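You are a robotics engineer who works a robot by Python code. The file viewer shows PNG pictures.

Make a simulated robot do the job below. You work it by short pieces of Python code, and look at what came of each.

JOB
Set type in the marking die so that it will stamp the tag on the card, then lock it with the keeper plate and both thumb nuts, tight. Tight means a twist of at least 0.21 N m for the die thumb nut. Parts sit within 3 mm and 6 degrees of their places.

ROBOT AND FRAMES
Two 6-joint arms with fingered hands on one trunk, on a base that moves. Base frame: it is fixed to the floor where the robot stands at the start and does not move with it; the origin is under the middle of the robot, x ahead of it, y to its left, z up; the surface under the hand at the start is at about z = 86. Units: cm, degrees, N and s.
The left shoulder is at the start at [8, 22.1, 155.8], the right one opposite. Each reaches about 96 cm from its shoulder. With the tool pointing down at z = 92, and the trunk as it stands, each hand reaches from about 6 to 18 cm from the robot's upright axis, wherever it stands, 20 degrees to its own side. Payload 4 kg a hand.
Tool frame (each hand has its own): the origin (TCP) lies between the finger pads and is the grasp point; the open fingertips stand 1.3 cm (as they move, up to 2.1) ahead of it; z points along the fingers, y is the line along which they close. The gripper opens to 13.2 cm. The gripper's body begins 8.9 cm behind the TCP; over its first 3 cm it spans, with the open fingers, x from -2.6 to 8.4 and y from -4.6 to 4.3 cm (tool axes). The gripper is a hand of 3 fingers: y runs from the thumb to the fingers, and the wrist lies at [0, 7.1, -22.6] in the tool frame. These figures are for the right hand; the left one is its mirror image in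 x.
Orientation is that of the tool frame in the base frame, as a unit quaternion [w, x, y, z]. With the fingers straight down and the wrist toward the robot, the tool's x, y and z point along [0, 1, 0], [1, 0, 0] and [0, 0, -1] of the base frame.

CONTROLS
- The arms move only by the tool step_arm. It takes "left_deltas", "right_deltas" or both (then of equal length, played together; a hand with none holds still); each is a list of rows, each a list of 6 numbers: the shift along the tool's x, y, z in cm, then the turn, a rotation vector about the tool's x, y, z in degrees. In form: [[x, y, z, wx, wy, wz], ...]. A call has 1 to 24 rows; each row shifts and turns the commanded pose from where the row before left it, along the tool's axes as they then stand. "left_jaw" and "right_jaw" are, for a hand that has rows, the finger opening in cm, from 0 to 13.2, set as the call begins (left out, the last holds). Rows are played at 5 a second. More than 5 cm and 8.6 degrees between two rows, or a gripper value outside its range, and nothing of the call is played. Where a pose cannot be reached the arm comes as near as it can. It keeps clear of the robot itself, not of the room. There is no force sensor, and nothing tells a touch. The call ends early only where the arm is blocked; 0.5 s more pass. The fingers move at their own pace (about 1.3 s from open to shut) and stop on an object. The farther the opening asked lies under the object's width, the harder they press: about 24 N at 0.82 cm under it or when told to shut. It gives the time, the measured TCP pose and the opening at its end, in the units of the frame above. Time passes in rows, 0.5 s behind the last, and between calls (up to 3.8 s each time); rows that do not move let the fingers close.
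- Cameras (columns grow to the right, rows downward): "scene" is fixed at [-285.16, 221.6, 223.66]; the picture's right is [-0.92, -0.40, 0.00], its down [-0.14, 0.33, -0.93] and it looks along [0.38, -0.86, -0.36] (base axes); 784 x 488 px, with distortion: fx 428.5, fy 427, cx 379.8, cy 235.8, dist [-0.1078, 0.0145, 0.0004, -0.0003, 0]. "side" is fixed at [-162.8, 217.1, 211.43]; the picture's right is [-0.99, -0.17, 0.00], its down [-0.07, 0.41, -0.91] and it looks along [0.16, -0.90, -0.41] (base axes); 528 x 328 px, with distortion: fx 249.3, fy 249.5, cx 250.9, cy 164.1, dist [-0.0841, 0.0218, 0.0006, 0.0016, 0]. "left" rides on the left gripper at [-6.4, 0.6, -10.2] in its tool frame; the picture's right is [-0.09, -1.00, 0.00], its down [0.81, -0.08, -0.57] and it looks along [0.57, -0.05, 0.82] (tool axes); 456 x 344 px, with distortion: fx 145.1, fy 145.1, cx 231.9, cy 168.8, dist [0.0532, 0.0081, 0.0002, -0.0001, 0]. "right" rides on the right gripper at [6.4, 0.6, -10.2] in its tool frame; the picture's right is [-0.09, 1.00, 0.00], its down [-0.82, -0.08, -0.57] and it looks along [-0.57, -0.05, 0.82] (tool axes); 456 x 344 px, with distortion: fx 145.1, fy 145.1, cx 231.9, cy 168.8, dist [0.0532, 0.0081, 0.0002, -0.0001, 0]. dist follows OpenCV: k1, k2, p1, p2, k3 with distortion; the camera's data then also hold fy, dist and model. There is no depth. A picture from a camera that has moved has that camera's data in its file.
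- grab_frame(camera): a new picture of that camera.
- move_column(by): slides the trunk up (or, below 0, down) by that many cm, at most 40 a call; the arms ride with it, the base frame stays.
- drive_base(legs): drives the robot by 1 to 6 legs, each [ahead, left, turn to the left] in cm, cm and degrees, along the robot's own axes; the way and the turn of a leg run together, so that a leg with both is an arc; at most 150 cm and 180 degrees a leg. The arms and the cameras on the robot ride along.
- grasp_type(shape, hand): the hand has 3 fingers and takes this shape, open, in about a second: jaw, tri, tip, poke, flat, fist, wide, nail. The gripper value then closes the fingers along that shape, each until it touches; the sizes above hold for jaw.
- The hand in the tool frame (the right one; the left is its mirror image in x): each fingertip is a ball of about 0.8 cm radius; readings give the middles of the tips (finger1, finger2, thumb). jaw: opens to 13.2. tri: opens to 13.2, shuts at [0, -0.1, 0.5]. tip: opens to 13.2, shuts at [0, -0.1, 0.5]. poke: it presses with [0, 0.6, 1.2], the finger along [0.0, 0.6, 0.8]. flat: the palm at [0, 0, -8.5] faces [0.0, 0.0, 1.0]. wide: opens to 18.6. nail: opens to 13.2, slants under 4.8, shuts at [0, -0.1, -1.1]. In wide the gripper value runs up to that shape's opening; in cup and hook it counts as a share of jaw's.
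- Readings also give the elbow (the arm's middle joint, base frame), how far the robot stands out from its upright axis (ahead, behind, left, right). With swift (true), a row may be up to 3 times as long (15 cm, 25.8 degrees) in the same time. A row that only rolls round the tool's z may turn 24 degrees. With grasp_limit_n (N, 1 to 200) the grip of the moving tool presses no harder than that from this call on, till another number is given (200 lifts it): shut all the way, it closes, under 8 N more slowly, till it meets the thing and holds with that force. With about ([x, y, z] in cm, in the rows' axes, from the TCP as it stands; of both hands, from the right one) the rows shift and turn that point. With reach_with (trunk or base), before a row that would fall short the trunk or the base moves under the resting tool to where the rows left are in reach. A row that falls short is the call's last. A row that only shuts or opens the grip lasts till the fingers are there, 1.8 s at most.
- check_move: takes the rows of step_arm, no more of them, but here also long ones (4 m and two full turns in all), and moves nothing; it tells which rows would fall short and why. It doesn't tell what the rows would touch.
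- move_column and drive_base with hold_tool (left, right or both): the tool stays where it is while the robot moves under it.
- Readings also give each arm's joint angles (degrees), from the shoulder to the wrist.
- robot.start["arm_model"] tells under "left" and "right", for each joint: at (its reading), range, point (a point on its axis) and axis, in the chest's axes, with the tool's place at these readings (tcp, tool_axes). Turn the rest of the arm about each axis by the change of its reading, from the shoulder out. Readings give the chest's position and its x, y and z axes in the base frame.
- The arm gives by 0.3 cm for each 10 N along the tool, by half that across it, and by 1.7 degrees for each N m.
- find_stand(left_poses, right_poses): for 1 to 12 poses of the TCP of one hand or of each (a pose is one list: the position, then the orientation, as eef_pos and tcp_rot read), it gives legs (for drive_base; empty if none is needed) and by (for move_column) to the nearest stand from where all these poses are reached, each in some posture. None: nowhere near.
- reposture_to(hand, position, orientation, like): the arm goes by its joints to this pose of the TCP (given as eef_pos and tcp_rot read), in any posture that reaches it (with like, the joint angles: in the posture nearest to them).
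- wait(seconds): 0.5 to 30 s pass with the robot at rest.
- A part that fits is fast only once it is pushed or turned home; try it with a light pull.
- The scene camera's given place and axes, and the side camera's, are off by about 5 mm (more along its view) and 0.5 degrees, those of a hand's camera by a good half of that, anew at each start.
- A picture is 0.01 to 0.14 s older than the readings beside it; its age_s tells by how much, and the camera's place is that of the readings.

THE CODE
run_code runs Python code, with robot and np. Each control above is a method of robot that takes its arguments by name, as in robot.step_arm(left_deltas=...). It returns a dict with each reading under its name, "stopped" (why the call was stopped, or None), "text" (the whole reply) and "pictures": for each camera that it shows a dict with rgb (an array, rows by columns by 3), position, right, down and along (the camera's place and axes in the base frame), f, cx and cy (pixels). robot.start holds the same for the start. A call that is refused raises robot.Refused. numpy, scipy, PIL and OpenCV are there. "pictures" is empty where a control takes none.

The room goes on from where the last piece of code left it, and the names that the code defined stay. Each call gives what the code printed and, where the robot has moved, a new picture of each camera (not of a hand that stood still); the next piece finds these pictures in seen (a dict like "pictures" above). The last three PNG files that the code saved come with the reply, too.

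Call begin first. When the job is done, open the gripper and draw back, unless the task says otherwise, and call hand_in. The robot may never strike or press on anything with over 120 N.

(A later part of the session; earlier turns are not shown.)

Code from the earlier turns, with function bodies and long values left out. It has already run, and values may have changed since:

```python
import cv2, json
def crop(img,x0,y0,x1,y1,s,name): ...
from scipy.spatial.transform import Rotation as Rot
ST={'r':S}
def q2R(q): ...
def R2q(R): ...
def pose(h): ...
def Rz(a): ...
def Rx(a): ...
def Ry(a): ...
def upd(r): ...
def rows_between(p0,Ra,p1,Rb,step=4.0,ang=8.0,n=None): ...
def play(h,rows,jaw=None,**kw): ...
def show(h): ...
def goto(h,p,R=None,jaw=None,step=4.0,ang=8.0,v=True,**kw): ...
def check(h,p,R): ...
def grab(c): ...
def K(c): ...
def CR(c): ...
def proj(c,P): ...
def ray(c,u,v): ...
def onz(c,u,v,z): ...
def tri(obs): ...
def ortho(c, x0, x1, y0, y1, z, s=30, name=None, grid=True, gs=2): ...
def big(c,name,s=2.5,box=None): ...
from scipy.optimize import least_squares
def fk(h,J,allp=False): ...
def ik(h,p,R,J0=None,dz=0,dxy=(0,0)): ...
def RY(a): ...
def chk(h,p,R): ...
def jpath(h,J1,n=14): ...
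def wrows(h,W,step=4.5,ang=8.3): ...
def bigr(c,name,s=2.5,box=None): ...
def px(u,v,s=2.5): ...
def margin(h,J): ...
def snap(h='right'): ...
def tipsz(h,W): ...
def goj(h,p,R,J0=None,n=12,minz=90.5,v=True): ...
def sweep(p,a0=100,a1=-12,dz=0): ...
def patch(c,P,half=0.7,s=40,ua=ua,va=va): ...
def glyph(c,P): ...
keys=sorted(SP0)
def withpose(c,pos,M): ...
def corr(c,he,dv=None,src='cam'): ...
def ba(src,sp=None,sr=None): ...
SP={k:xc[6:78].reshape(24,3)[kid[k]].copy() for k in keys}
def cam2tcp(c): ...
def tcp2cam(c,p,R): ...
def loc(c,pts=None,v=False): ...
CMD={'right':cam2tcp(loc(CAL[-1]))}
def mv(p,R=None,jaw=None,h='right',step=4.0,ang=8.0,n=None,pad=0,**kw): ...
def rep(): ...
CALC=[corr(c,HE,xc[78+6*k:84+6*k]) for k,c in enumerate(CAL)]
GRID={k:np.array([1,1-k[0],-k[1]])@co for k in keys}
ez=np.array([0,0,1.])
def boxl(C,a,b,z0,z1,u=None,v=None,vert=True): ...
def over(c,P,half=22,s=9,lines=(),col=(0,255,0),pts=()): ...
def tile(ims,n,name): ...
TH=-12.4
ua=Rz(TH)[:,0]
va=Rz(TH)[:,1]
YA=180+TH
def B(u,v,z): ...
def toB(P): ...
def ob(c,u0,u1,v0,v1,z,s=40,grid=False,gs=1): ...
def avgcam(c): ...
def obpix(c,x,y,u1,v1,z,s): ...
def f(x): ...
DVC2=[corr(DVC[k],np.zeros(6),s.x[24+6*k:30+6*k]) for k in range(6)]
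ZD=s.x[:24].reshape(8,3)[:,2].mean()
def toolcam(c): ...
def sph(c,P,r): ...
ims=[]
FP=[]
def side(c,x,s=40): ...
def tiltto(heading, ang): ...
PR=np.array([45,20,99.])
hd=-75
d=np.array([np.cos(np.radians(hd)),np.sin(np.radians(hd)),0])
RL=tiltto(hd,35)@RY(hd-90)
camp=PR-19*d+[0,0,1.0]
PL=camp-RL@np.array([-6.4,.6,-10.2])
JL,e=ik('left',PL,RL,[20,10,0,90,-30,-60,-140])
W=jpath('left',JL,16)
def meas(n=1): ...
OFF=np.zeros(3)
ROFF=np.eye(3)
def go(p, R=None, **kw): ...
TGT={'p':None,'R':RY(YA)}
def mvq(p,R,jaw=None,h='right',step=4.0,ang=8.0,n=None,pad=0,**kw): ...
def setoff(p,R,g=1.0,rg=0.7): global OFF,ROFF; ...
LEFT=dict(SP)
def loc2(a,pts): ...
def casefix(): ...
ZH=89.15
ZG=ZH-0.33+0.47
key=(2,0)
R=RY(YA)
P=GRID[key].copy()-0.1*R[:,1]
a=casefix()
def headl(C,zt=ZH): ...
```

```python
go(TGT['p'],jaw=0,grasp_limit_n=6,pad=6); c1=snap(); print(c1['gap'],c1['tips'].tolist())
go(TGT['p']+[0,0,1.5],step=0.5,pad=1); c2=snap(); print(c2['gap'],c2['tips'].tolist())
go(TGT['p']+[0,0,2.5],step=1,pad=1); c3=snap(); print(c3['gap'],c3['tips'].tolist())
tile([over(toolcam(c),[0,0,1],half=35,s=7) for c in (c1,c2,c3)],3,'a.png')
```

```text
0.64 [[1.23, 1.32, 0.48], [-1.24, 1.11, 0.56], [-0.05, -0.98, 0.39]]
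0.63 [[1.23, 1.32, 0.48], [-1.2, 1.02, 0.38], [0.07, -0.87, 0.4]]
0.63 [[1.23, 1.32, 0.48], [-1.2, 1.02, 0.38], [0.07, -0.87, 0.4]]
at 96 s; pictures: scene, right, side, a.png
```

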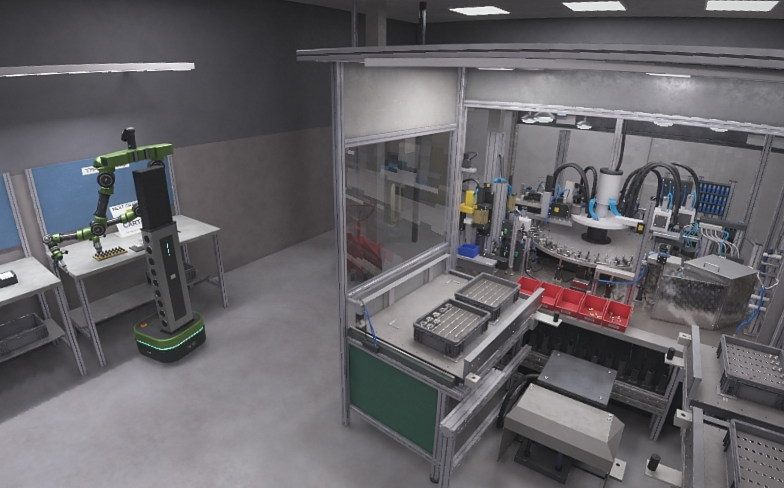

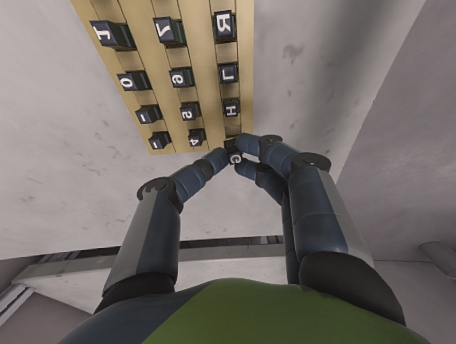

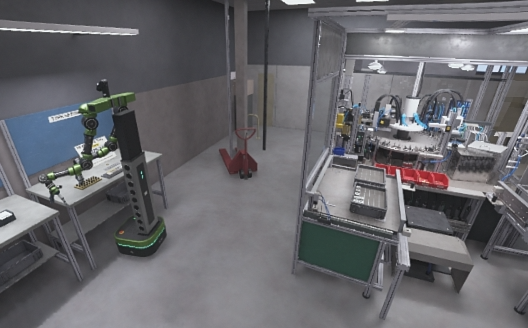

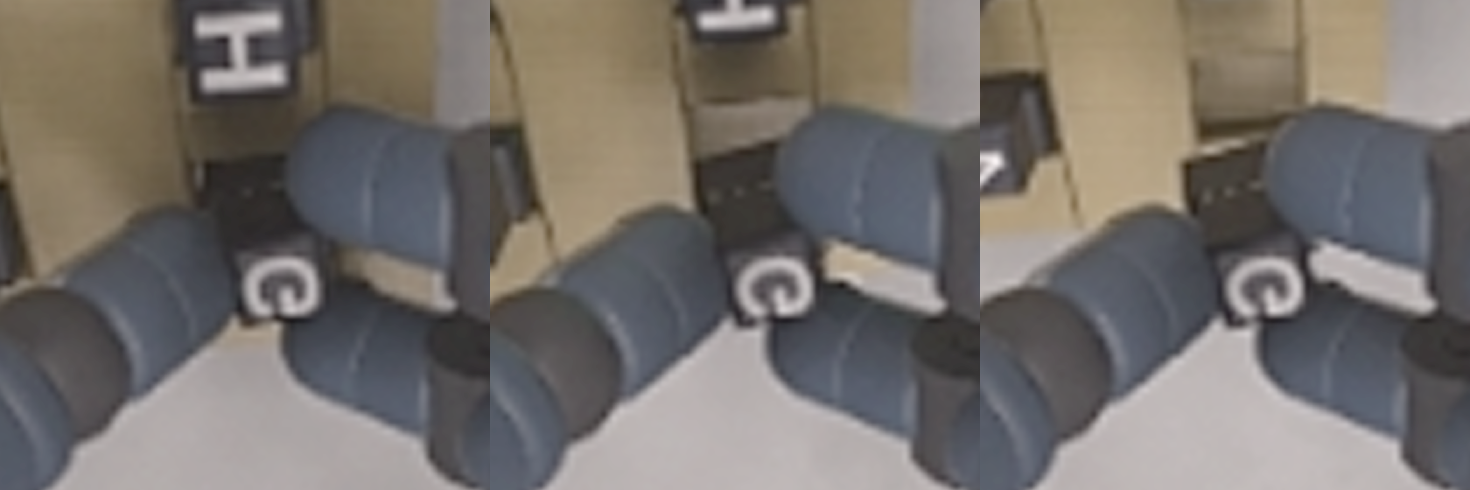

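```python
go([40,44,93.3],pad=1); c4=toolcam(snap()); print(c4['gap'],c4['tips'].tolist())
def slugl(x,y,z,yaw=0,rx=0,ry=0,H=2.6,hh=1.2,w=1.2,hb=1.2,bb=1.6):
    # tool frame; (x,y,z)=centre of head top, body extends to +z
    R=Rx(rx)@Ry(ry)@Rz(yaw); O=np.array([x,y,z]); L=[]
    for b,z0,z1 in ((hb,0,hh),(bb,hh,H)):
        cs=[np.array([s*w/2,t*b/2,0]) for s,t in ((1,1),(1,-1),(-1,-1),(-1,1))]
        for i in range(4):
            if z0==0 or i==0:
                L.append((cs[i]+ez*z0,cs[(i+1)%4]+ez*z0))
            if i==0: L.append((cs[i]+ez*z1,cs[(i+1)%4]+ez*z1))
            if i<2: L.append((cs[i]+ez*z0,cs[i]+ez*z1))
    return [(O+R@a,O+R@b) for a,b in L]
tile([over(c4,[0,0,1],half=24,s=14),over(c4,[0,0,1],half=24,s=14,lines=slugl(0,0.3,0.14,-12))],2,'a.png')
```

```text
0.64 [[1.23, 1.32, 0.48], [-1.2, 1.02, 0.38], [0.02, -0.99, 0.43]]
at 97 s; pictures: scene, right, side, a.png
```

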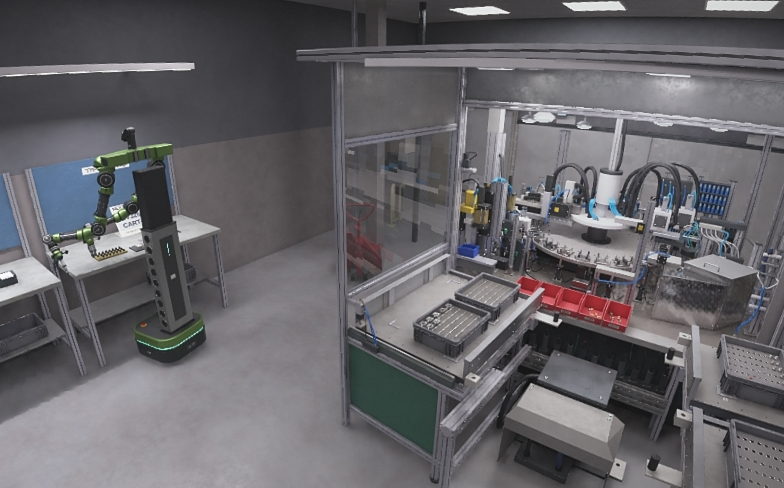

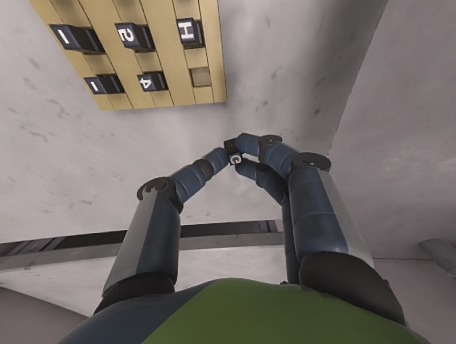

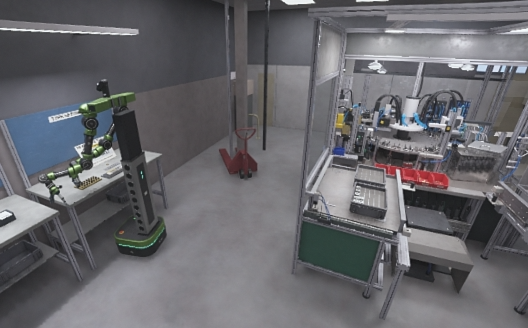

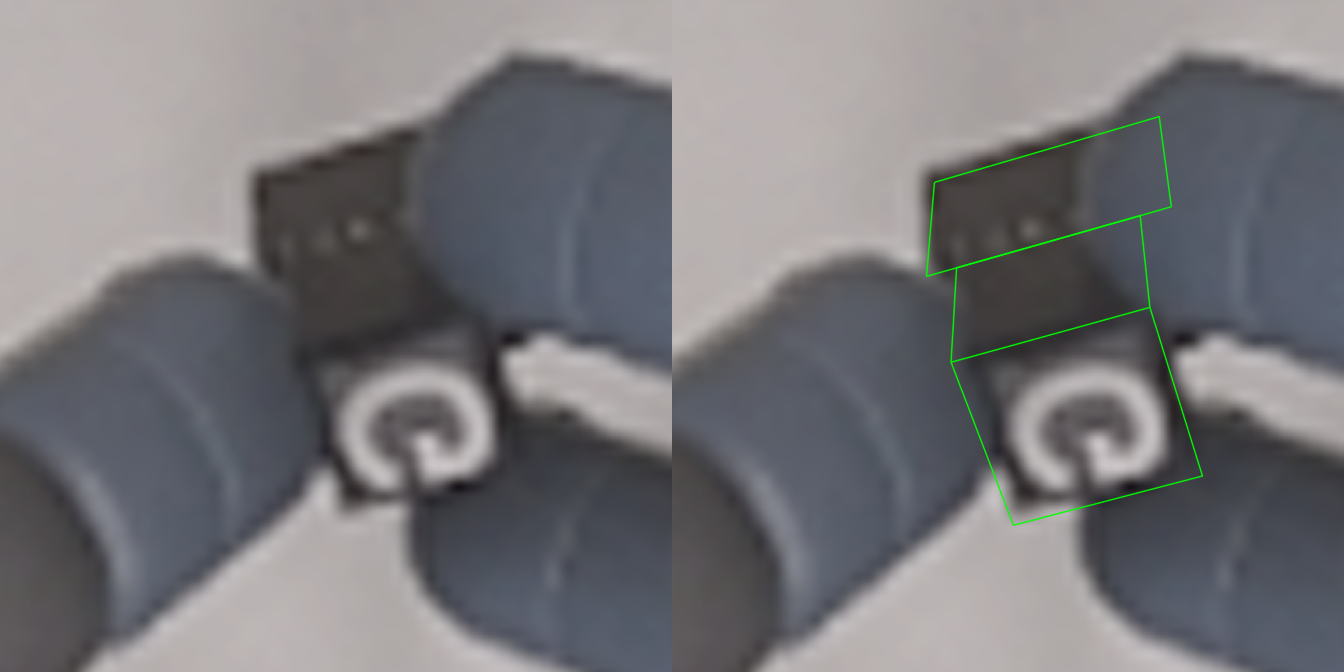

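```python
best=[]
for k,c in enumerate(CALC):
    for key in keys:
        d=GRID[key]-c['position']; best.append((np.hypot(d[0],d[1]),k,key))
best.sort(); print(best[:6])
def obg(c,C,z,half=1.2,s=150):
    b=toB(C); im=ob(c,b[0]-half,b[0]+half,b[1]-half,b[1]+half,z,s); im=(255*(im/255.)**0.6).astype(np.uint8)
    for t in np.arange(-1.0,1.01,0.2):
        p=int((half+t)*s); L=22 if abs(abs(t)-0.6)<.01 or abs(t)<.01 else 10
        for a,bb in (((p,0),(p,L)),((0,p),(L,p)),((p,2*int(half*s)),(p,2*int(half*s)-L)),((2*int(half*s),p),(2*int(half*s)-L,p))): cv2.line(im,a,bb,(255,0,0),1)
    return im
tile([obg(CALC[k],GRID[key],89.15) for d,k,key in best[:4]]+[obg(CALC[k],GRID[key],87.95) for d,k,key in best[:4]],4,'a.png')
a=loc2(avgcam(snap()),{k:v for k,v in SP.items() if k!=(2,0)})[0]
tile([obg(a,GRID[2,0],87.3),obg(a,GRID[2,0],86.55)],2,'b.png'); print(toB(a['position']),toB(GRID[2,0]))
```

```text
[(np.float64(0.7244840578675166), 7, (0, 0)), (np.float64(1.1530520613987916), 5, (2, 4)), (np.float64(1.1704583268993811), 6, (1, 1)), (np.float64(1.1819618984907028), 4, (2, 6)), (np.float64(1.1830810950059116), 1, (1, 4)), (np.float64(1.2663321225864603), 2, (1, 6))]
[ 29.14  45.23 103.69] [32.16 45.98 89.33]
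at 97 s; pictures: a.png, b.png
```

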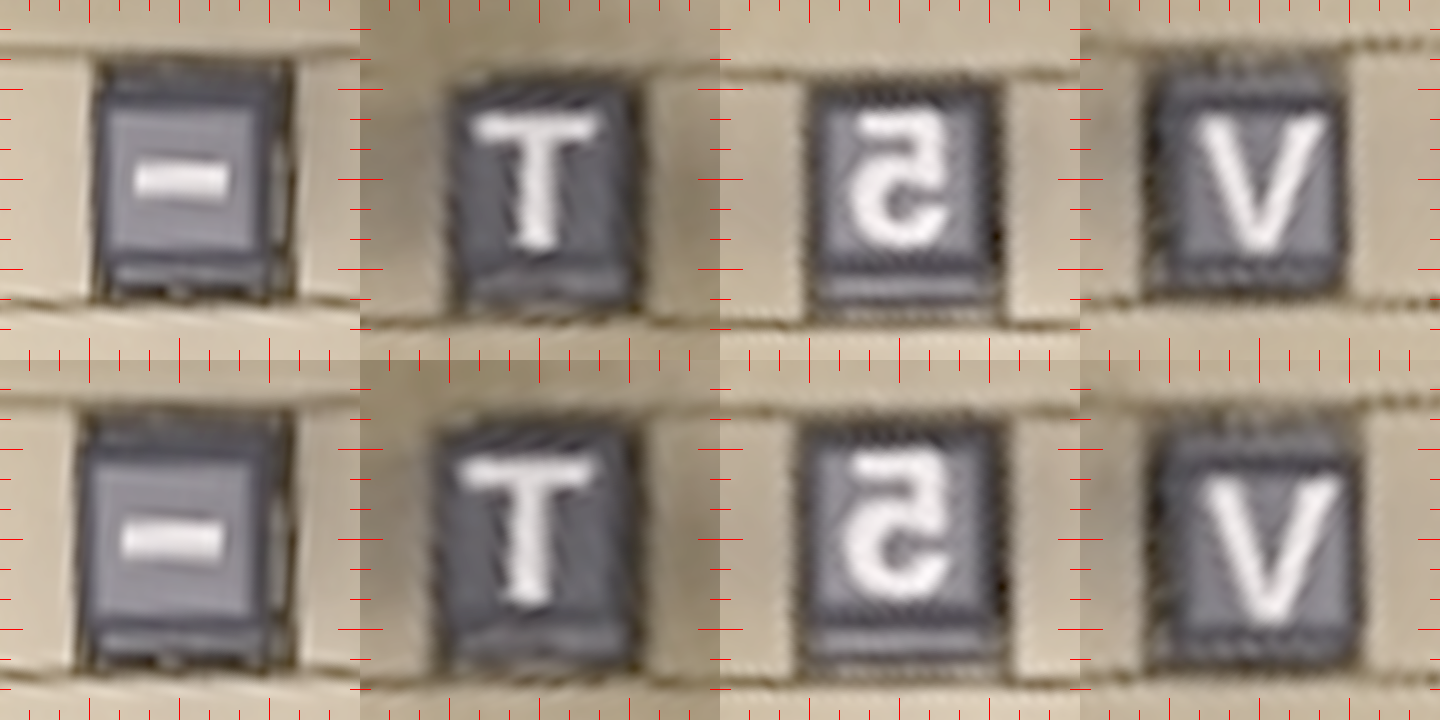

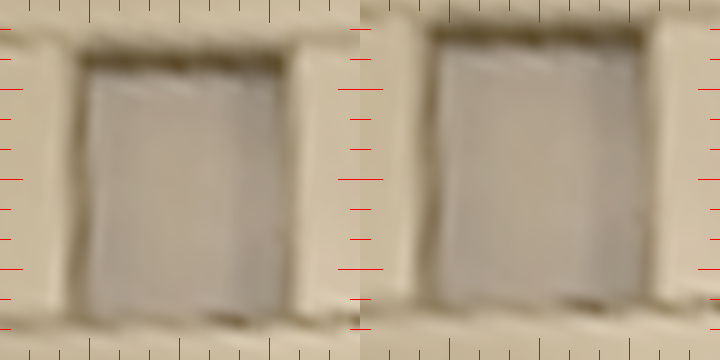

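```python
from scipy.ndimage import map_coordinates, gaussian_filter1d
UC,VC=28.39,6.2
def PK(r,j): return B(UC+(1.695 if r==0 else -1.695),VC+1.5*(4-j),ZD)   # r=0 far row, j=0 at the left
# features: (u,v,z,normal axis 'u'/'v',kind) kind +1: brighter toward +normal, -1: darker, 2: bright ridge, -2: dark ridge
FE=[]
for v in np.arange(-3.8,16.5,0.75):
    FE+= [['of',31.38,v,'u',-1],['on',25.45,v,'u',1]]
for j in range(9):
    v=VC+1.5*(4-j)
    FE+=[['bf',29.22,v,'u',-1],['bn',27.57,v,'u',1],['rf',30.95,v,'u',1],['rn',25.81,v,'u',-1]]
for v in (-3.8,-3.2,-1.8,-1.2,13.5,14.2,16.2):
    FE+=[['sf',29.22,v,'u',-2],['sn',27.57,v,'u',-2]]
for k in range(8):
    for u in (30.4,29.75,27.05,26.4): FE.append(['w',u,VC+1.5*(3.5-k),'v',2])
for u in (30.4,29.75,27.05,26.4): FE+=[['pr',u,-0.49,'v',-1],['pl',u,12.89,'v',1]]
for u in (30.5,29.8,28.4,27.0,26.3): FE+=[['er',u,-4.3,'v',1],['el',u,16.7,'v',-1]]
hm=np.zeros((344,456),np.uint8)
cv2.fillPoly(hm,[np.array([[218,132],[236,132],[244,127],[286,130],[335,150],[345,200],[456,300],[456,344],[0,344],[0,300],[110,220],[128,182],[175,162],[212,142]])],1)
hm_open=np.zeros((344,456),np.uint8)
for poly in ([[120,148],[162,148],[176,280],[300,280],[300,120],[360,120],[392,165],[410,344],[50,344],[90,200]],): cv2.fillPoly(hm_open,[np.array(poly)],1)
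PLACED={}
def occl(c,mask):
    m=mask.copy()
    for (r,j) in PLACED:
        pts=np.array([p for l in boxl(PK(r,j),1.5,1.5,ZD,ZD+1.5) for p in l]); q=proj(c,pts)
        cv2.fillConvexPoly(m,cv2.convexHull(np.round(q).astype(np.int32)),1)
    for v in (VC+9,VC-9):
        pts=np.array([p for l in boxl(B(UC,v,0),.9,.9,ZD,ZD+1.6) for p in l]); q=proj(c,pts)
        cv2.fillConvexPoly(m,cv2.convexHull(np.round(q).astype(np.int32)),1)
    return m
def edges(c,mask,rng=0.28):
    g=c['rgb'].astype(float).mean(2); m=occl(c,mask); out=[]
    t=np.arange(-rng-.12,rng+.121,0.01); sl=np.linspace(-.22,.22,7)
    for nm,u,v,ax,kind in FE:
        P=B(u,v,ZD); n,l=(ua,va) if ax=='u' else (va,ua)
        d=P-c['position']
        if -d[2]/np.linalg.norm(d)<0.66: continue
        uv=proj(c,P+t[:,None,None]*n+sl[None,:,None]*l)
        if uv[...,0].min()<2 or uv[...,0].max()>453 or uv[...,1].min()<2 or uv[...,1].max()>341: continue
        core=uv[np.abs(t)<0.17]
        if m[np.round(core[...,1]).astype(int),np.round(core[...,0]).astype(int)].any(): continue
        pr=map_coordinates(g,[uv[...,1],uv[...,0]],order=1).mean(1)
        if abs(kind)==1: s_=kind*gaussian_filter1d(pr,4,order=1)*10
        else: s_=-np.sign(kind)*gaussian_filter1d(pr,5,order=2)*100
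        s_[np.abs(t)>rng]=-1e9; i=int(np.argmax(s_))
        if s_[i]<14 or abs(t[i])>rng-.015: continue
        o=t[i]+0.01*0.5*(s_[i-1]-s_[i+1])/(s_[i-1]-2*s_[i]+s_[i+1])
        out.append((nm,P,n,o,proj(c,P+o*n)))
    return out
def dieloc(a,mask=None,v=False,rngs=(0.28,0.14)):
    mask=hm if mask is None else mask
    x=np.zeros(6); cur=a
    for rng in rngs:
        E=edges(cur,mask,rng)
        if len(E)<8: print('few edges',len(E)); return a,E
        dirs=np.array([CR(a)@ray(a,*e[4]) for e in E]); Ps=np.array([e[1] for e in E]); N=np.array([e[2] for e in E])
        def res(x):
            cc=corr(a,np.zeros(6),x); D=dirs@CR(cc); Q=cc['position']+D*((ZD-cc['position'][2])/D[:,2])[:,None]
            return ((Q-Ps)*N).sum(1)
        s=least_squares(lambda x:np.r_[res(x)/.04,x[:3]/.07,x[3:]/.05],x,loss='soft_l1'); x=s.x; cur=corr(a,np.zeros(6),x)
    r=res(x)
    if v: print('  die loc',len(E),'nv',int((N@va>.5).sum()),x,'med',np.round(np.median(abs(r)),3))
    return cur,[(e[0],rr) for e,rr in zip(E,r)]
for it in range(2):
    allr={}
    for c in DVC2:
        cc,E=dieloc(c,hm_open,True)
        for nm,rr in E: allr.setdefault(nm,[]).append(rr)
    print({k:(len(v),round(float(np.median(v)),3),round(float(np.std(v)),3)) for k,v in allr.items()})
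    if it==0:
        for f_ in FE:
            if f_[0] in allr: f_[1 if f_[3]=='u' else 2]+=float(np.median(allr[f_[0]]))
print({f_[0]:round(f_[1 if f_[3]=='u' else 2],3) for f_ in FE})
```

```text
die loc 59 nv 19 [ 0.02 -0.02  0.13 -0.   -0.    0.  ] med 0.032
  die loc 100 nv 32 [ 0.01 -0.    0.06 -0.03 -0.    0.04] med 0.03
  die loc 138 nv 44 [ 0.01 -0.02  0.07 -0.04  0.    0.01] med 0.029
  die loc 122 nv 40 [ 0.   -0.05  0.   -0.03 -0.01  0.  ] med 0.022
  die loc 137 nv 45 [-0.02 -0.02  0.08 -0.02 -0.02 -0.07] med 0.03
  die loc 139 nv 42 [ 0.    0.    0.06  0.04 -0.04 -0.03] med 0.025
{'of': (130, -0.036, 0.011), 'on': (121, 0.025, 0.018), 'bf': (45, 0.003, 0.023), 'bn': (44, 0.014, 0.032), 'rf': (45, 0.029, 0.029), 'rn': (44, -0.019, 0.023), 'sf': (21, 0.018, 0.016), 'sn': (23, 0.021, 0.015), 'w': (161, -0.001, 0.031), 'pl': (18, -0.001, 0.033), 'el': (15, 0.052, 0.033), 'pr': (16, -0.025, 0.03), 'er': (12, -0.043, 0.039)}
  die loc 59 nv 19 [ 0.02 -0.01  0.11  0.   -0.   -0.  ] med 0.013
  die loc 100 nv 32 [ 0.01  0.    0.03 -0.01  0.    0.05] med 0.012
  die loc 138 nv 44 [ 0.01 -0.02  0.05 -0.01  0.    0.01] med 0.013
  die loc 123 nv 41 [ 0.   -0.06 -0.01 -0.01 -0.    0.02] med 0.016
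  die loc 137 nv 45 [-0.01 -0.02  0.08 -0.01 -0.   -0.07] med 0.01
  die loc 140 nv 43 [ 0.02 -0.    0.01  0.02 -0.01 -0.03] med 0.013
{'of': (130, -0.004, 0.009), 'on': (121, 0.007, 0.018), 'bf': (45, -0.002, 0.023), 'bn': (44, 0.002, 0.032), 'rf': (45, -0.002, 0.031), 'rn': (44, 0.007, 0.022), 'sf': (21, 0.001, 0.015), 'sn': (23, 0.003, 0.015), 'w': (162, -0.001, 0.031), 'pl': (18, 0.004, 0.03), 'el': (16, 0.005, 0.03), 'pr': (16, -0.002, 0.037), 'er': (12, 0.0, 0.024)}
{'of': 31.344, 'on': 25.475, 'bf': 29.223, 'bn': 27.584, 'rf': 30.979, 'rn': 25.791, 'sf': 29.238, 'sn': 27.591, 'w': 0.949, 'pr': -0.515, 'pl': 12.889, 'er': -4.343, 'el': 16.752}
at 97 s; pictures: none, as the robot has not moved
```

```python
UC,VC=28.40,6.19
def PK(r,j): return B(UC+(1.705 if r==0 else -1.705),VC+1.5*(4-j),ZD)
HG=2.79   # glyph plane to the foot
ex=np.array([1.,0,0]); ey=np.array([0,1.,0])
def sR(x): return Rx(x[4])@Ry(x[5])@Rz(x[3])
def inhand(ct,goff,z0,x0=None,v=True):
    # ct: picture with tool-frame camera; goff: glyph centroid offset in tool axes; z0: tool z of the glyph plane
    g=ct['rgb'].astype(float).mean(2)
    P=np.array([0,0.2,z0])+goff
    for it in range(4):
        im,X,uv=patch(ct,P,0.62,40,ex,ey); b=im.astype(float)[...,2]
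        w=np.clip((b-115)/60,0,1)
        n,lab=cv2.connectedComponents((w>0).astype(np.uint8))
        bord=set(np.r_[lab[0],lab[-1],lab[:,0],lab[:,-1]])
        ar=[(w[lab==i].sum()*(0.3 if i in bord else 1)/(0.2+np.linalg.norm(np.argwhere(lab==i).mean(0)-24)/24),i) for i in range(1,n)]
        if not ar: print('no glyph'); return None
        w=w*(lab==max(ar)[1]); P=(X*w[...,None]).sum((0,1))/w.sum()
    ug=proj(ct,P)
    x=np.array([P[0]-goff[0],P[1]-goff[1],z0,0,0,0]) if x0 is None else np.array(x0,float)
    for rng in (3.5,2.0,1.5):
        R=sR(x); meas_=[]
        segs=[(np.array([.6,yy,HG]),np.array([0,1.,0]),'b') for yy in np.arange(-.65,0.16,.1)]+[(np.array([.6,-.8,zz]),np.array([0,0,1.]),'l') for zz in (HG-.25,HG-.45,HG-.65,HG-.85)]
        for q,dirn,nm in segs:
            a=proj(ct,x[:3]+R@q); b=proj(ct,x[:3]+R@(q+.1*dirn)); tn=(b-a)/np.linalg.norm(b-a); nr=np.array([tn[1],-tn[0]])
            if nm=='b' and nr[1]>0: nr=-nr
            if nm=='l' and nr[0]>0: nr=-nr
            t=np.arange(-rng-1.5,rng+1.5,.05); pr=map_coordinates(g,[a[1]+t*nr[1],a[0]+t*nr[0]],order=3)
            s_=gaussian_filter1d(pr,6,order=1)*20; s_[abs(t)>rng]=-1; i=np.argmax(s_)
            if s_[i]>25 and abs(t[i])<rng-.1: meas_.append((q,dirn,a+t[i]*nr,nm))
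        def f(x):
            R=sR(x); o=list((proj(ct,x[:3]+R@goff)-ug)/.3)
            for q,dirn,m,nm in meas_:
                a=proj(ct,x[:3]+R@q); b=proj(ct,x[:3]+R@(q+.1*dirn)); tn=(b-a)/np.linalg.norm(b-a)
                o.append(((m-a)[0]*tn[1]-(m-a)[1]*tn[0])/.2)
            return np.r_[o,(x[2]-z0)/.03,x[3]/15,x[4:]/4]
        s=least_squares(f,x,loss='soft_l1'); x=s.x
    foot=x[:3]+sR(x)@np.array([0,0,HG])
    if v: print('  in hand',x,'foot',foot,'n',len(meas_),'res',np.round(np.abs(s.fun[:-4]).max(),1))
    return x
def slugl2(x):
    R=sR(x); L=slugl(0,0,0.19,H=HG-.19,w=1.17,hb=1.17)
    return [(x[:3]+R@a,x[:3]+R@b) for a,b in L]
def goffs(key,R): 
    d=SP[key]-GRID[key]; d[2]=0; return R.T@d
xh=inhand(c4,goffs((2,0),RY(YA)),0.0)
tile([over(c4,[0,0,1],half=24,s=14,lines=slugl2(xh))],1,'a.png')
print({k:np.round(toB(SP[k]-GRID[k])[:2],2).tolist() for k in keys})
```

```text
in hand [ -0.02   0.34  -0.   -12.55   2.26   2.1 ] foot [0.09 0.23 2.79] n 13 res 0.8
{(0, 0): [0.0, -0.01], (0, 1): [0.01, -0.0], (0, 2): [0.0, -0.01], (0, 3): [0.04, 0.01], (0, 4): [-0.03, 0.01], (0, 5): [-0.02, 0.01], (0, 6): [-0.0, 0.04], (0, 7): [-0.03, 0.04], (1, 0): [-0.01, -0.03], (1, 1): [-0.01, -0.01], (1, 2): [-0.03, -0.02], (1, 3): [0.06, 0.01], (1, 4): [-0.02, 0.0], (1, 5): [0.02, -0.0], (1, 6): [-0.02, -0.04], (1, 7): [0.06, -0.08], (2, 0): [-0.06, -0.01], (2, 1): [-0.03, -0.01], (2, 2): [0.08, 0.13], (2, 3): [0.0, -0.04], (2, 4): [0.08, 0.01], (2, 5): [-0.05, 0.0], (2, 6): [-0.0, 0.01], (2, 7): [-0.05, 0.0]}
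at 97 s; pictures: a.png
```

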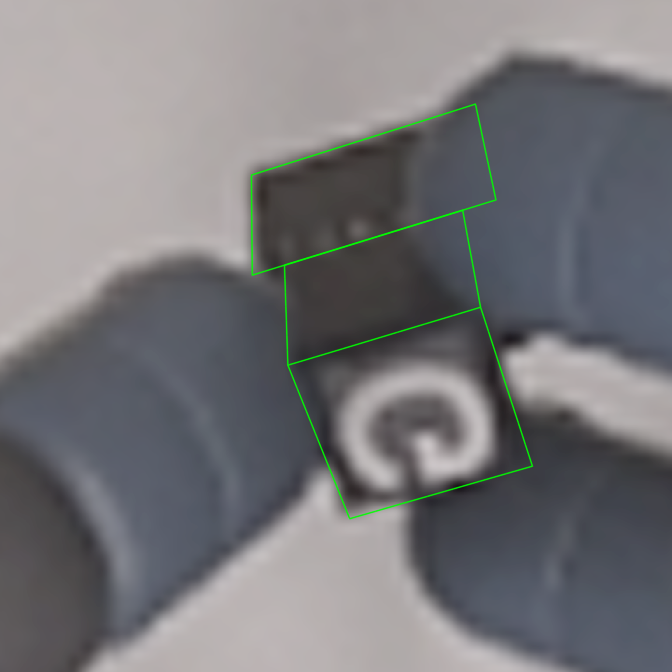

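```python
def placepose(xh,rj,h,duv=(0,0),tilt=1.0):
    x=xh.copy(); x[4]*=tilt; x[5]*=tilt*0.5
    R=RY(YA)@sR(x).T
    foot=xh[:3]+sR(xh)@np.array([0,0,HG])
    return PK(*rj)+duv[0]*ua+duv[1]*va+h*ez-R@foot,R
def diefix(v=True,g=1.0):
    p,R,a=meas(); a,E=dieloc(a,v=v); p,R=cam2tcp(a); e=setoff(p,R,g)
    if v: print('  die fix',toB(e[0]),e[1])
    return a,e[0]
def dieview(a,xh,rj,half=32,s=10):
    p,R=cam2tcp(a); L=[(p+R@x,p+R@y) for x,y in slugl2(xh)]
    im=over(a,PK(*rj)+ez*.6,half=half,s=s,lines=boxl(PK(*rj),1.76,1.38,ZD,ZD))
    return im
rj=(0,8)
go([40,44,94.5]); p,R=placepose(xh,rj,2.2); print(chk('right',p,R))
go(p,R,pad=2); a,e=diefix()
go(*placepose(xh,rj,0.6),step=1,pad=2); a,e=diefix()
go(*placepose(xh,rj,0.25),pad=3); a,e=diefix()
tile([over(a,PK(*rj)+ez*.6,half=32,s=10),dieview(a,xh,rj)],2,'a.png')
```

```text
(array([ -12.,  -38.,    0.,  123.,  -26.,  -56., -133.]), 0)
  die loc 23 nv 7 [-0.   -0.06  0.1  -0.    0.   -0.  ] med 0.008
  die fix [ 0.11 -0.36 -0.06] [-0.05  0.13  0.08]
  die loc 23 nv 7 [-0.11 -0.02  0.01 -0.    0.01  0.  ] med 0.006
  die fix [-0.1   0.11  0.03] [-0.02  0.13  0.15]
  die loc 21 nv 6 [-0.04 -0.15  0.04 -0.01  0.    0.  ] med 0.006
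  die fix [ 0.04  0.07 -0.  ] [0.01 0.15 0.16]
at 104 s; pictures: scene, right, side, a.png
```

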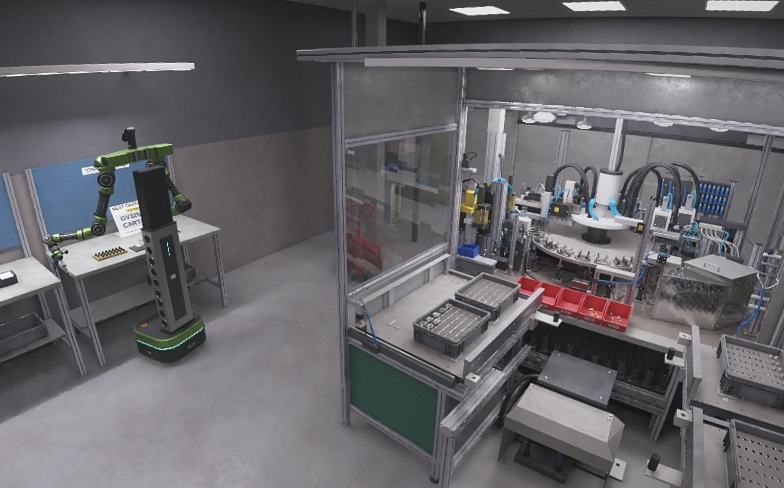

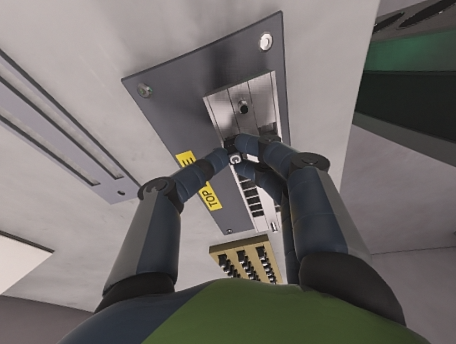

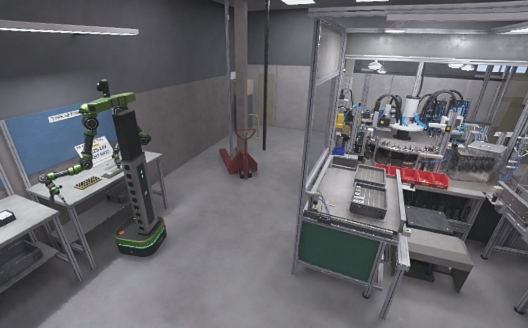

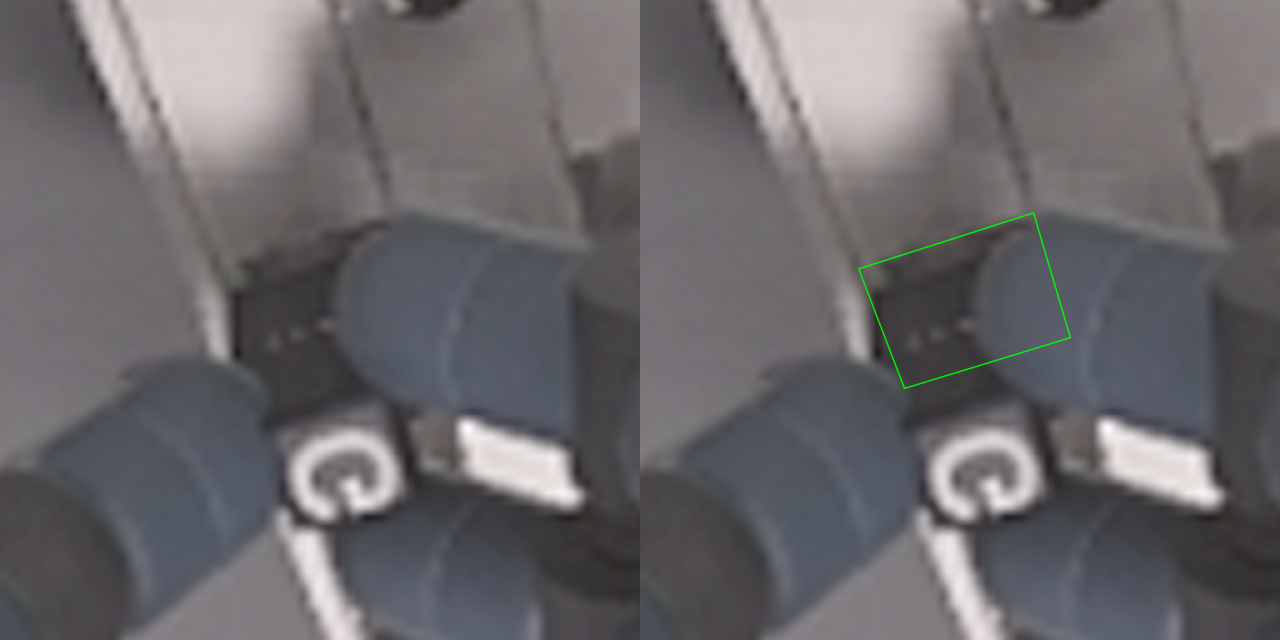

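```python
def glyphpx(c):
    ct=toolcam(c); P=np.array([0,0.25,0.0])
    for it in range(4):
        im,X,uv=patch(ct,P,0.6,40,ex,ey); b=im.astype(float)[...,2]; w=np.clip((b-115)/60,0,1)
        n,lab=cv2.connectedComponents((w>0).astype(np.uint8)); bord=set(np.r_[lab[0],lab[-1],lab[:,0],lab[:,-1]])
        ar=[(w[lab==i].sum()*(0.3 if i in bord else 1)/(0.2+np.linalg.norm(np.argwhere(lab==i).mean(0)-24)/24),i) for i in range(1,n)]
        if not ar: return np.full(3,np.nan)
        w=w*(lab==max(ar)[1]); P=(X*w[...,None]).sum((0,1))/w.sum()
    return P
ims=[]
go(*placepose(xh,rj,0.2),pad=2); a,e=diefix(); print(glyphpx(a)); ims.append(over(a,PK(*rj)+ez*.6,half=28,s=8))
for h in (-0.25,-0.7):
    go(*placepose(xh,rj,h),step=0.2,pad=1); a,e=diefix(g=0); print(h,glyphpx(a),a['tips'].tolist()); ims.append(over(a,PK(*rj)+ez*.6,half=28,s=8))
    if e[2]>0.15: break
tile(ims,3,'a.png')
```

```text
die loc 23 nv 7 [-0.04 -0.12  0.02 -0.01  0.    0.  ] med 0.006
  die fix [0.01 0.09 0.07] [ 0.14 -0.27 -0.38]
[0.03 0.32 0.  ]
  die loc 22 nv 6 [-0.   -0.09  0.05 -0.    0.    0.  ] med 0.004
  die fix [-0.11  0.15  0.01] [-0.02 -0.14  0.11]
-0.25 [0.02 0.32 0.  ] [[1.27, 1.19, 0.55], [-1.2, 0.98, 0.49], [0.03, -0.89, 0.41]]
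  die loc 21 nv 6 [ 0.01 -0.11  0.08 -0.   -0.   -0.  ] med 0.007
  die fix [-0.11  0.15  0.14] [-0.   -0.14  0.19]
-0.7 [0.02 0.31 0.  ] [[1.27, 1.19, 0.55], [-1.2, 0.98, 0.49], [0.03, -0.89, 0.41]]
at 107 s; pictures: scene, right, side, a.png
```

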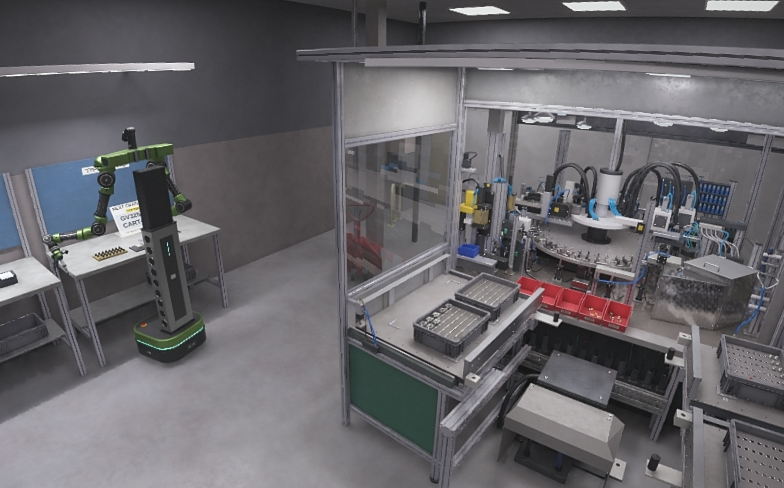

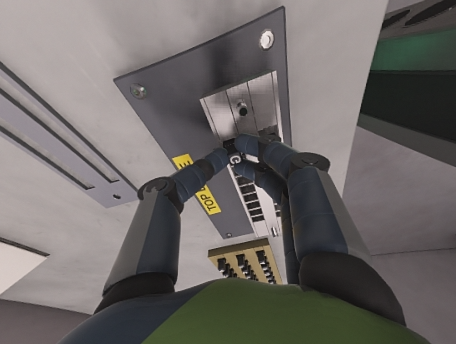

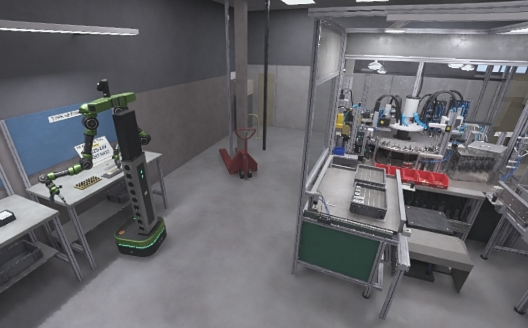

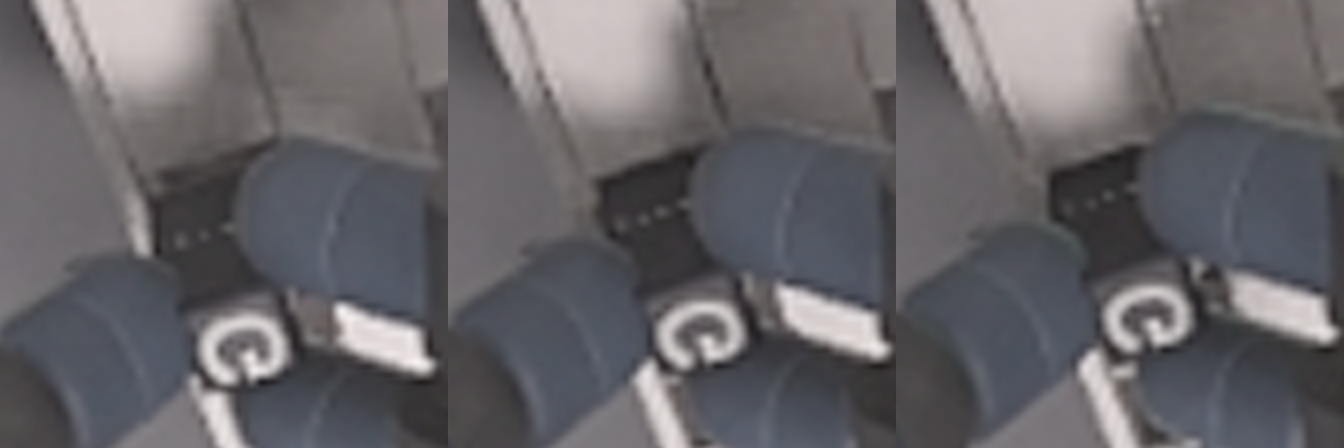

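```python
go(TGT['p'],jaw=1.6,pad=3); c=snap(); print(c['gap'])
ims=[over(avgcam(c),PK(*rj)+ez*.6,half=28,s=8)]
go(TGT['p']+[0,0,2.0],step=1); 
PLACED[rj]='G'; del LEFT[(2,0)]
go(PK(*rj)+va*4+ez*4.2,RY(YA),pad=1); a,e=diefix(); 
ims.append(over(a,PK(*rj)+ez*.6,half=28,s=8,lines=boxl(PK(*rj),1.17,1.17,ZD,ZD+1.2)))
tile(ims,2,'a.png')
Q=glyph(a,PK(*rj)+ez*1.4); print(toB(Q-PK(*rj)))
o1=(a,*proj(a,Q))
go(PK(*rj)+va*10+ez*4.2,RY(YA),pad=1); a,e=diefix(); Q=glyph(a,PK(*rj)+ez*1.4); print(toB(Q-PK(*rj)))
P,e=tri([o1,(a,*proj(a,Q))]); print(toB(P-PK(*rj)),e)
```

```text
1.6
  die loc 46 nv 13 [ 0.08 -0.1   0.16 -0.01 -0.01  0.01] med 0.01
  die fix [-0.02  0.14  0.11] [-0.36  0.29 -0.09]
[0.01 0.01 1.4 ]
  die loc 60 nv 19 [-0.03 -0.13  0.04 -0.01  0.    0.  ] med 0.015
  die fix [-0.14  0.09  0.04] [ 0.3   0.   -0.22]
Traceback (most recent call last):
  File "code37", line 11, in <module>
    go(PK(*rj)+va*10+ez*4.2,RY(YA),pad=1); a,e=diefix(); Q=glyph(a,PK(*rj)+ez*1.4); print(toB(Q-PK(*rj)))
                                                                                              ~^~~~~~~~
TypeError: unsupported operand type(s) for -: 'NoneType' and 'float'
at 111 s; pictures: scene, right, side, a.png
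```

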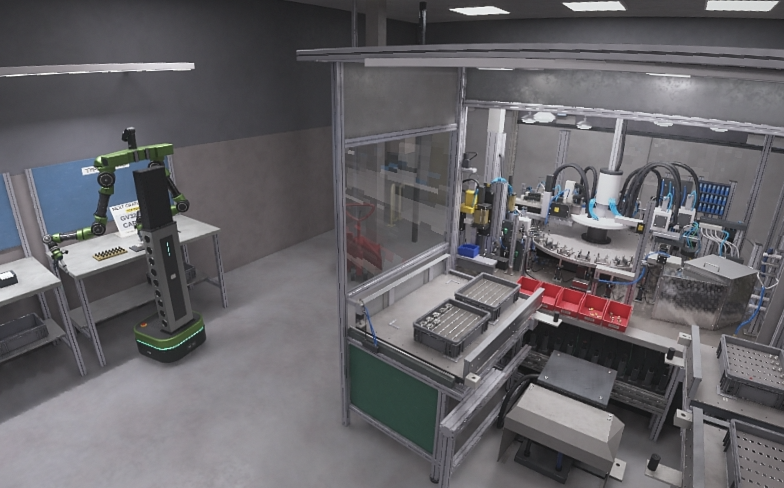

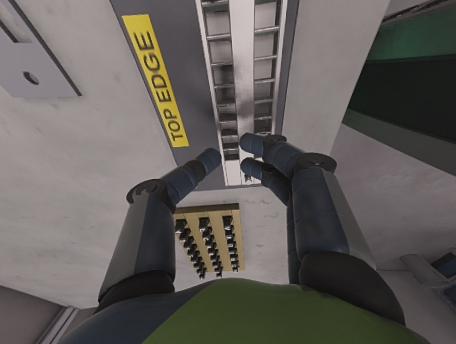

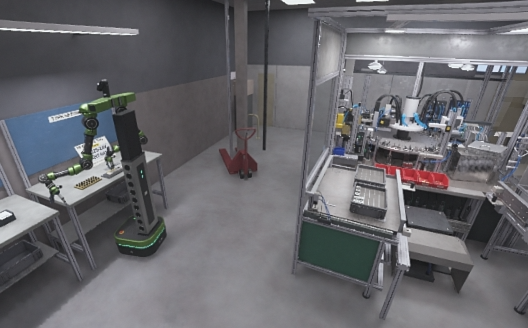

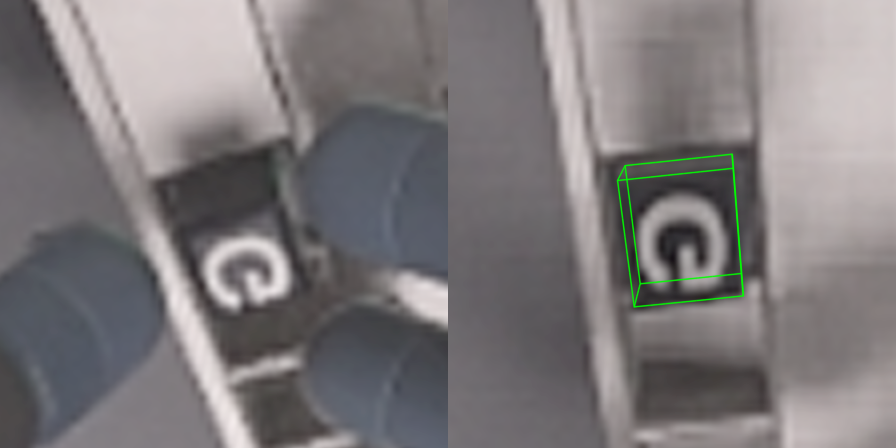

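```python
def tocase(key,flip=False,jaw=2.5,yo=0.22):
    R=RY(TH if flip else YA); P=GRID[key].copy()-yo*R[:,1]
    go([P[0],P[1],92.6],R,jaw=jaw,pad=2); casefix()
    go([P[0],P[1],90.7],R,pad=2); casefix()
    go([P[0],P[1],ZG],R,step=0.7,pad=2); a=casefix(); return a
def grip(key,flip=False,jaw=0.6,F=10):
    go(TGT['p'],jaw=jaw,grasp_limit_n=F,pad=5)
    LEFT.pop(key,None)
    p,R,a=meas(); a,n=loc2(a,LEFT); p,R=cam2tcp(a); z0=p[2]-GRID[key][2]
    print('  grip',a['gap'],a['tips'].tolist(),'z0',round(z0,2))
    go(TGT['p']+[0,0,1.2],step=0.5); go(TGT['p']+[0,0,2.8],step=1.5)
    return z0,a
def lookhand(key,flip,z0):
    ct=toolcam(snap()); print('  ',ct['gap'],ct['tips'].tolist())
    x=inhand(ct,goffs(key,RY(TH if flip else YA)),z0); return x,ct
go(TGT['p']+[0,0,1])
key=(2,6); a=tocase(key); z0,a1=grip(key)
go(B(31,20,94.5),pad=1); xh,ct=lookhand(key,False,z0)
tile([over(toolcam(a1),[0,0,1],half=24,s=10),over(ct,[0,0,1],half=24,s=10,lines=slugl2(xh))],2,'a.png')
```

```text
case fix 11 [ 0.1   0.11 -0.16] [ 0.07 -0.   -0.09]
  case fix 9 [0.04 0.09 0.07] [ 0.1   0.05 -0.08]
  case fix 5 [ 0.11  0.09 -0.13] [ 0.05 -0.03 -0.16]
  grip 0.76 [[1.2, 1.0, 0.37], [-1.18, 1.18, 0.49], [-0.01, -1.1, 0.25]] z0 0.17
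   0.7 [[1.19, 0.98, 0.54], [-1.18, 1.18, 0.49], [-0.05, -1.07, 0.28]]
  in hand [-0.08  0.27  0.17  4.26  1.45 -0.98] foot [-0.13  0.2   2.96] n 11 res 5.4
at 121 s; pictures: scene, right, side, a.png
```

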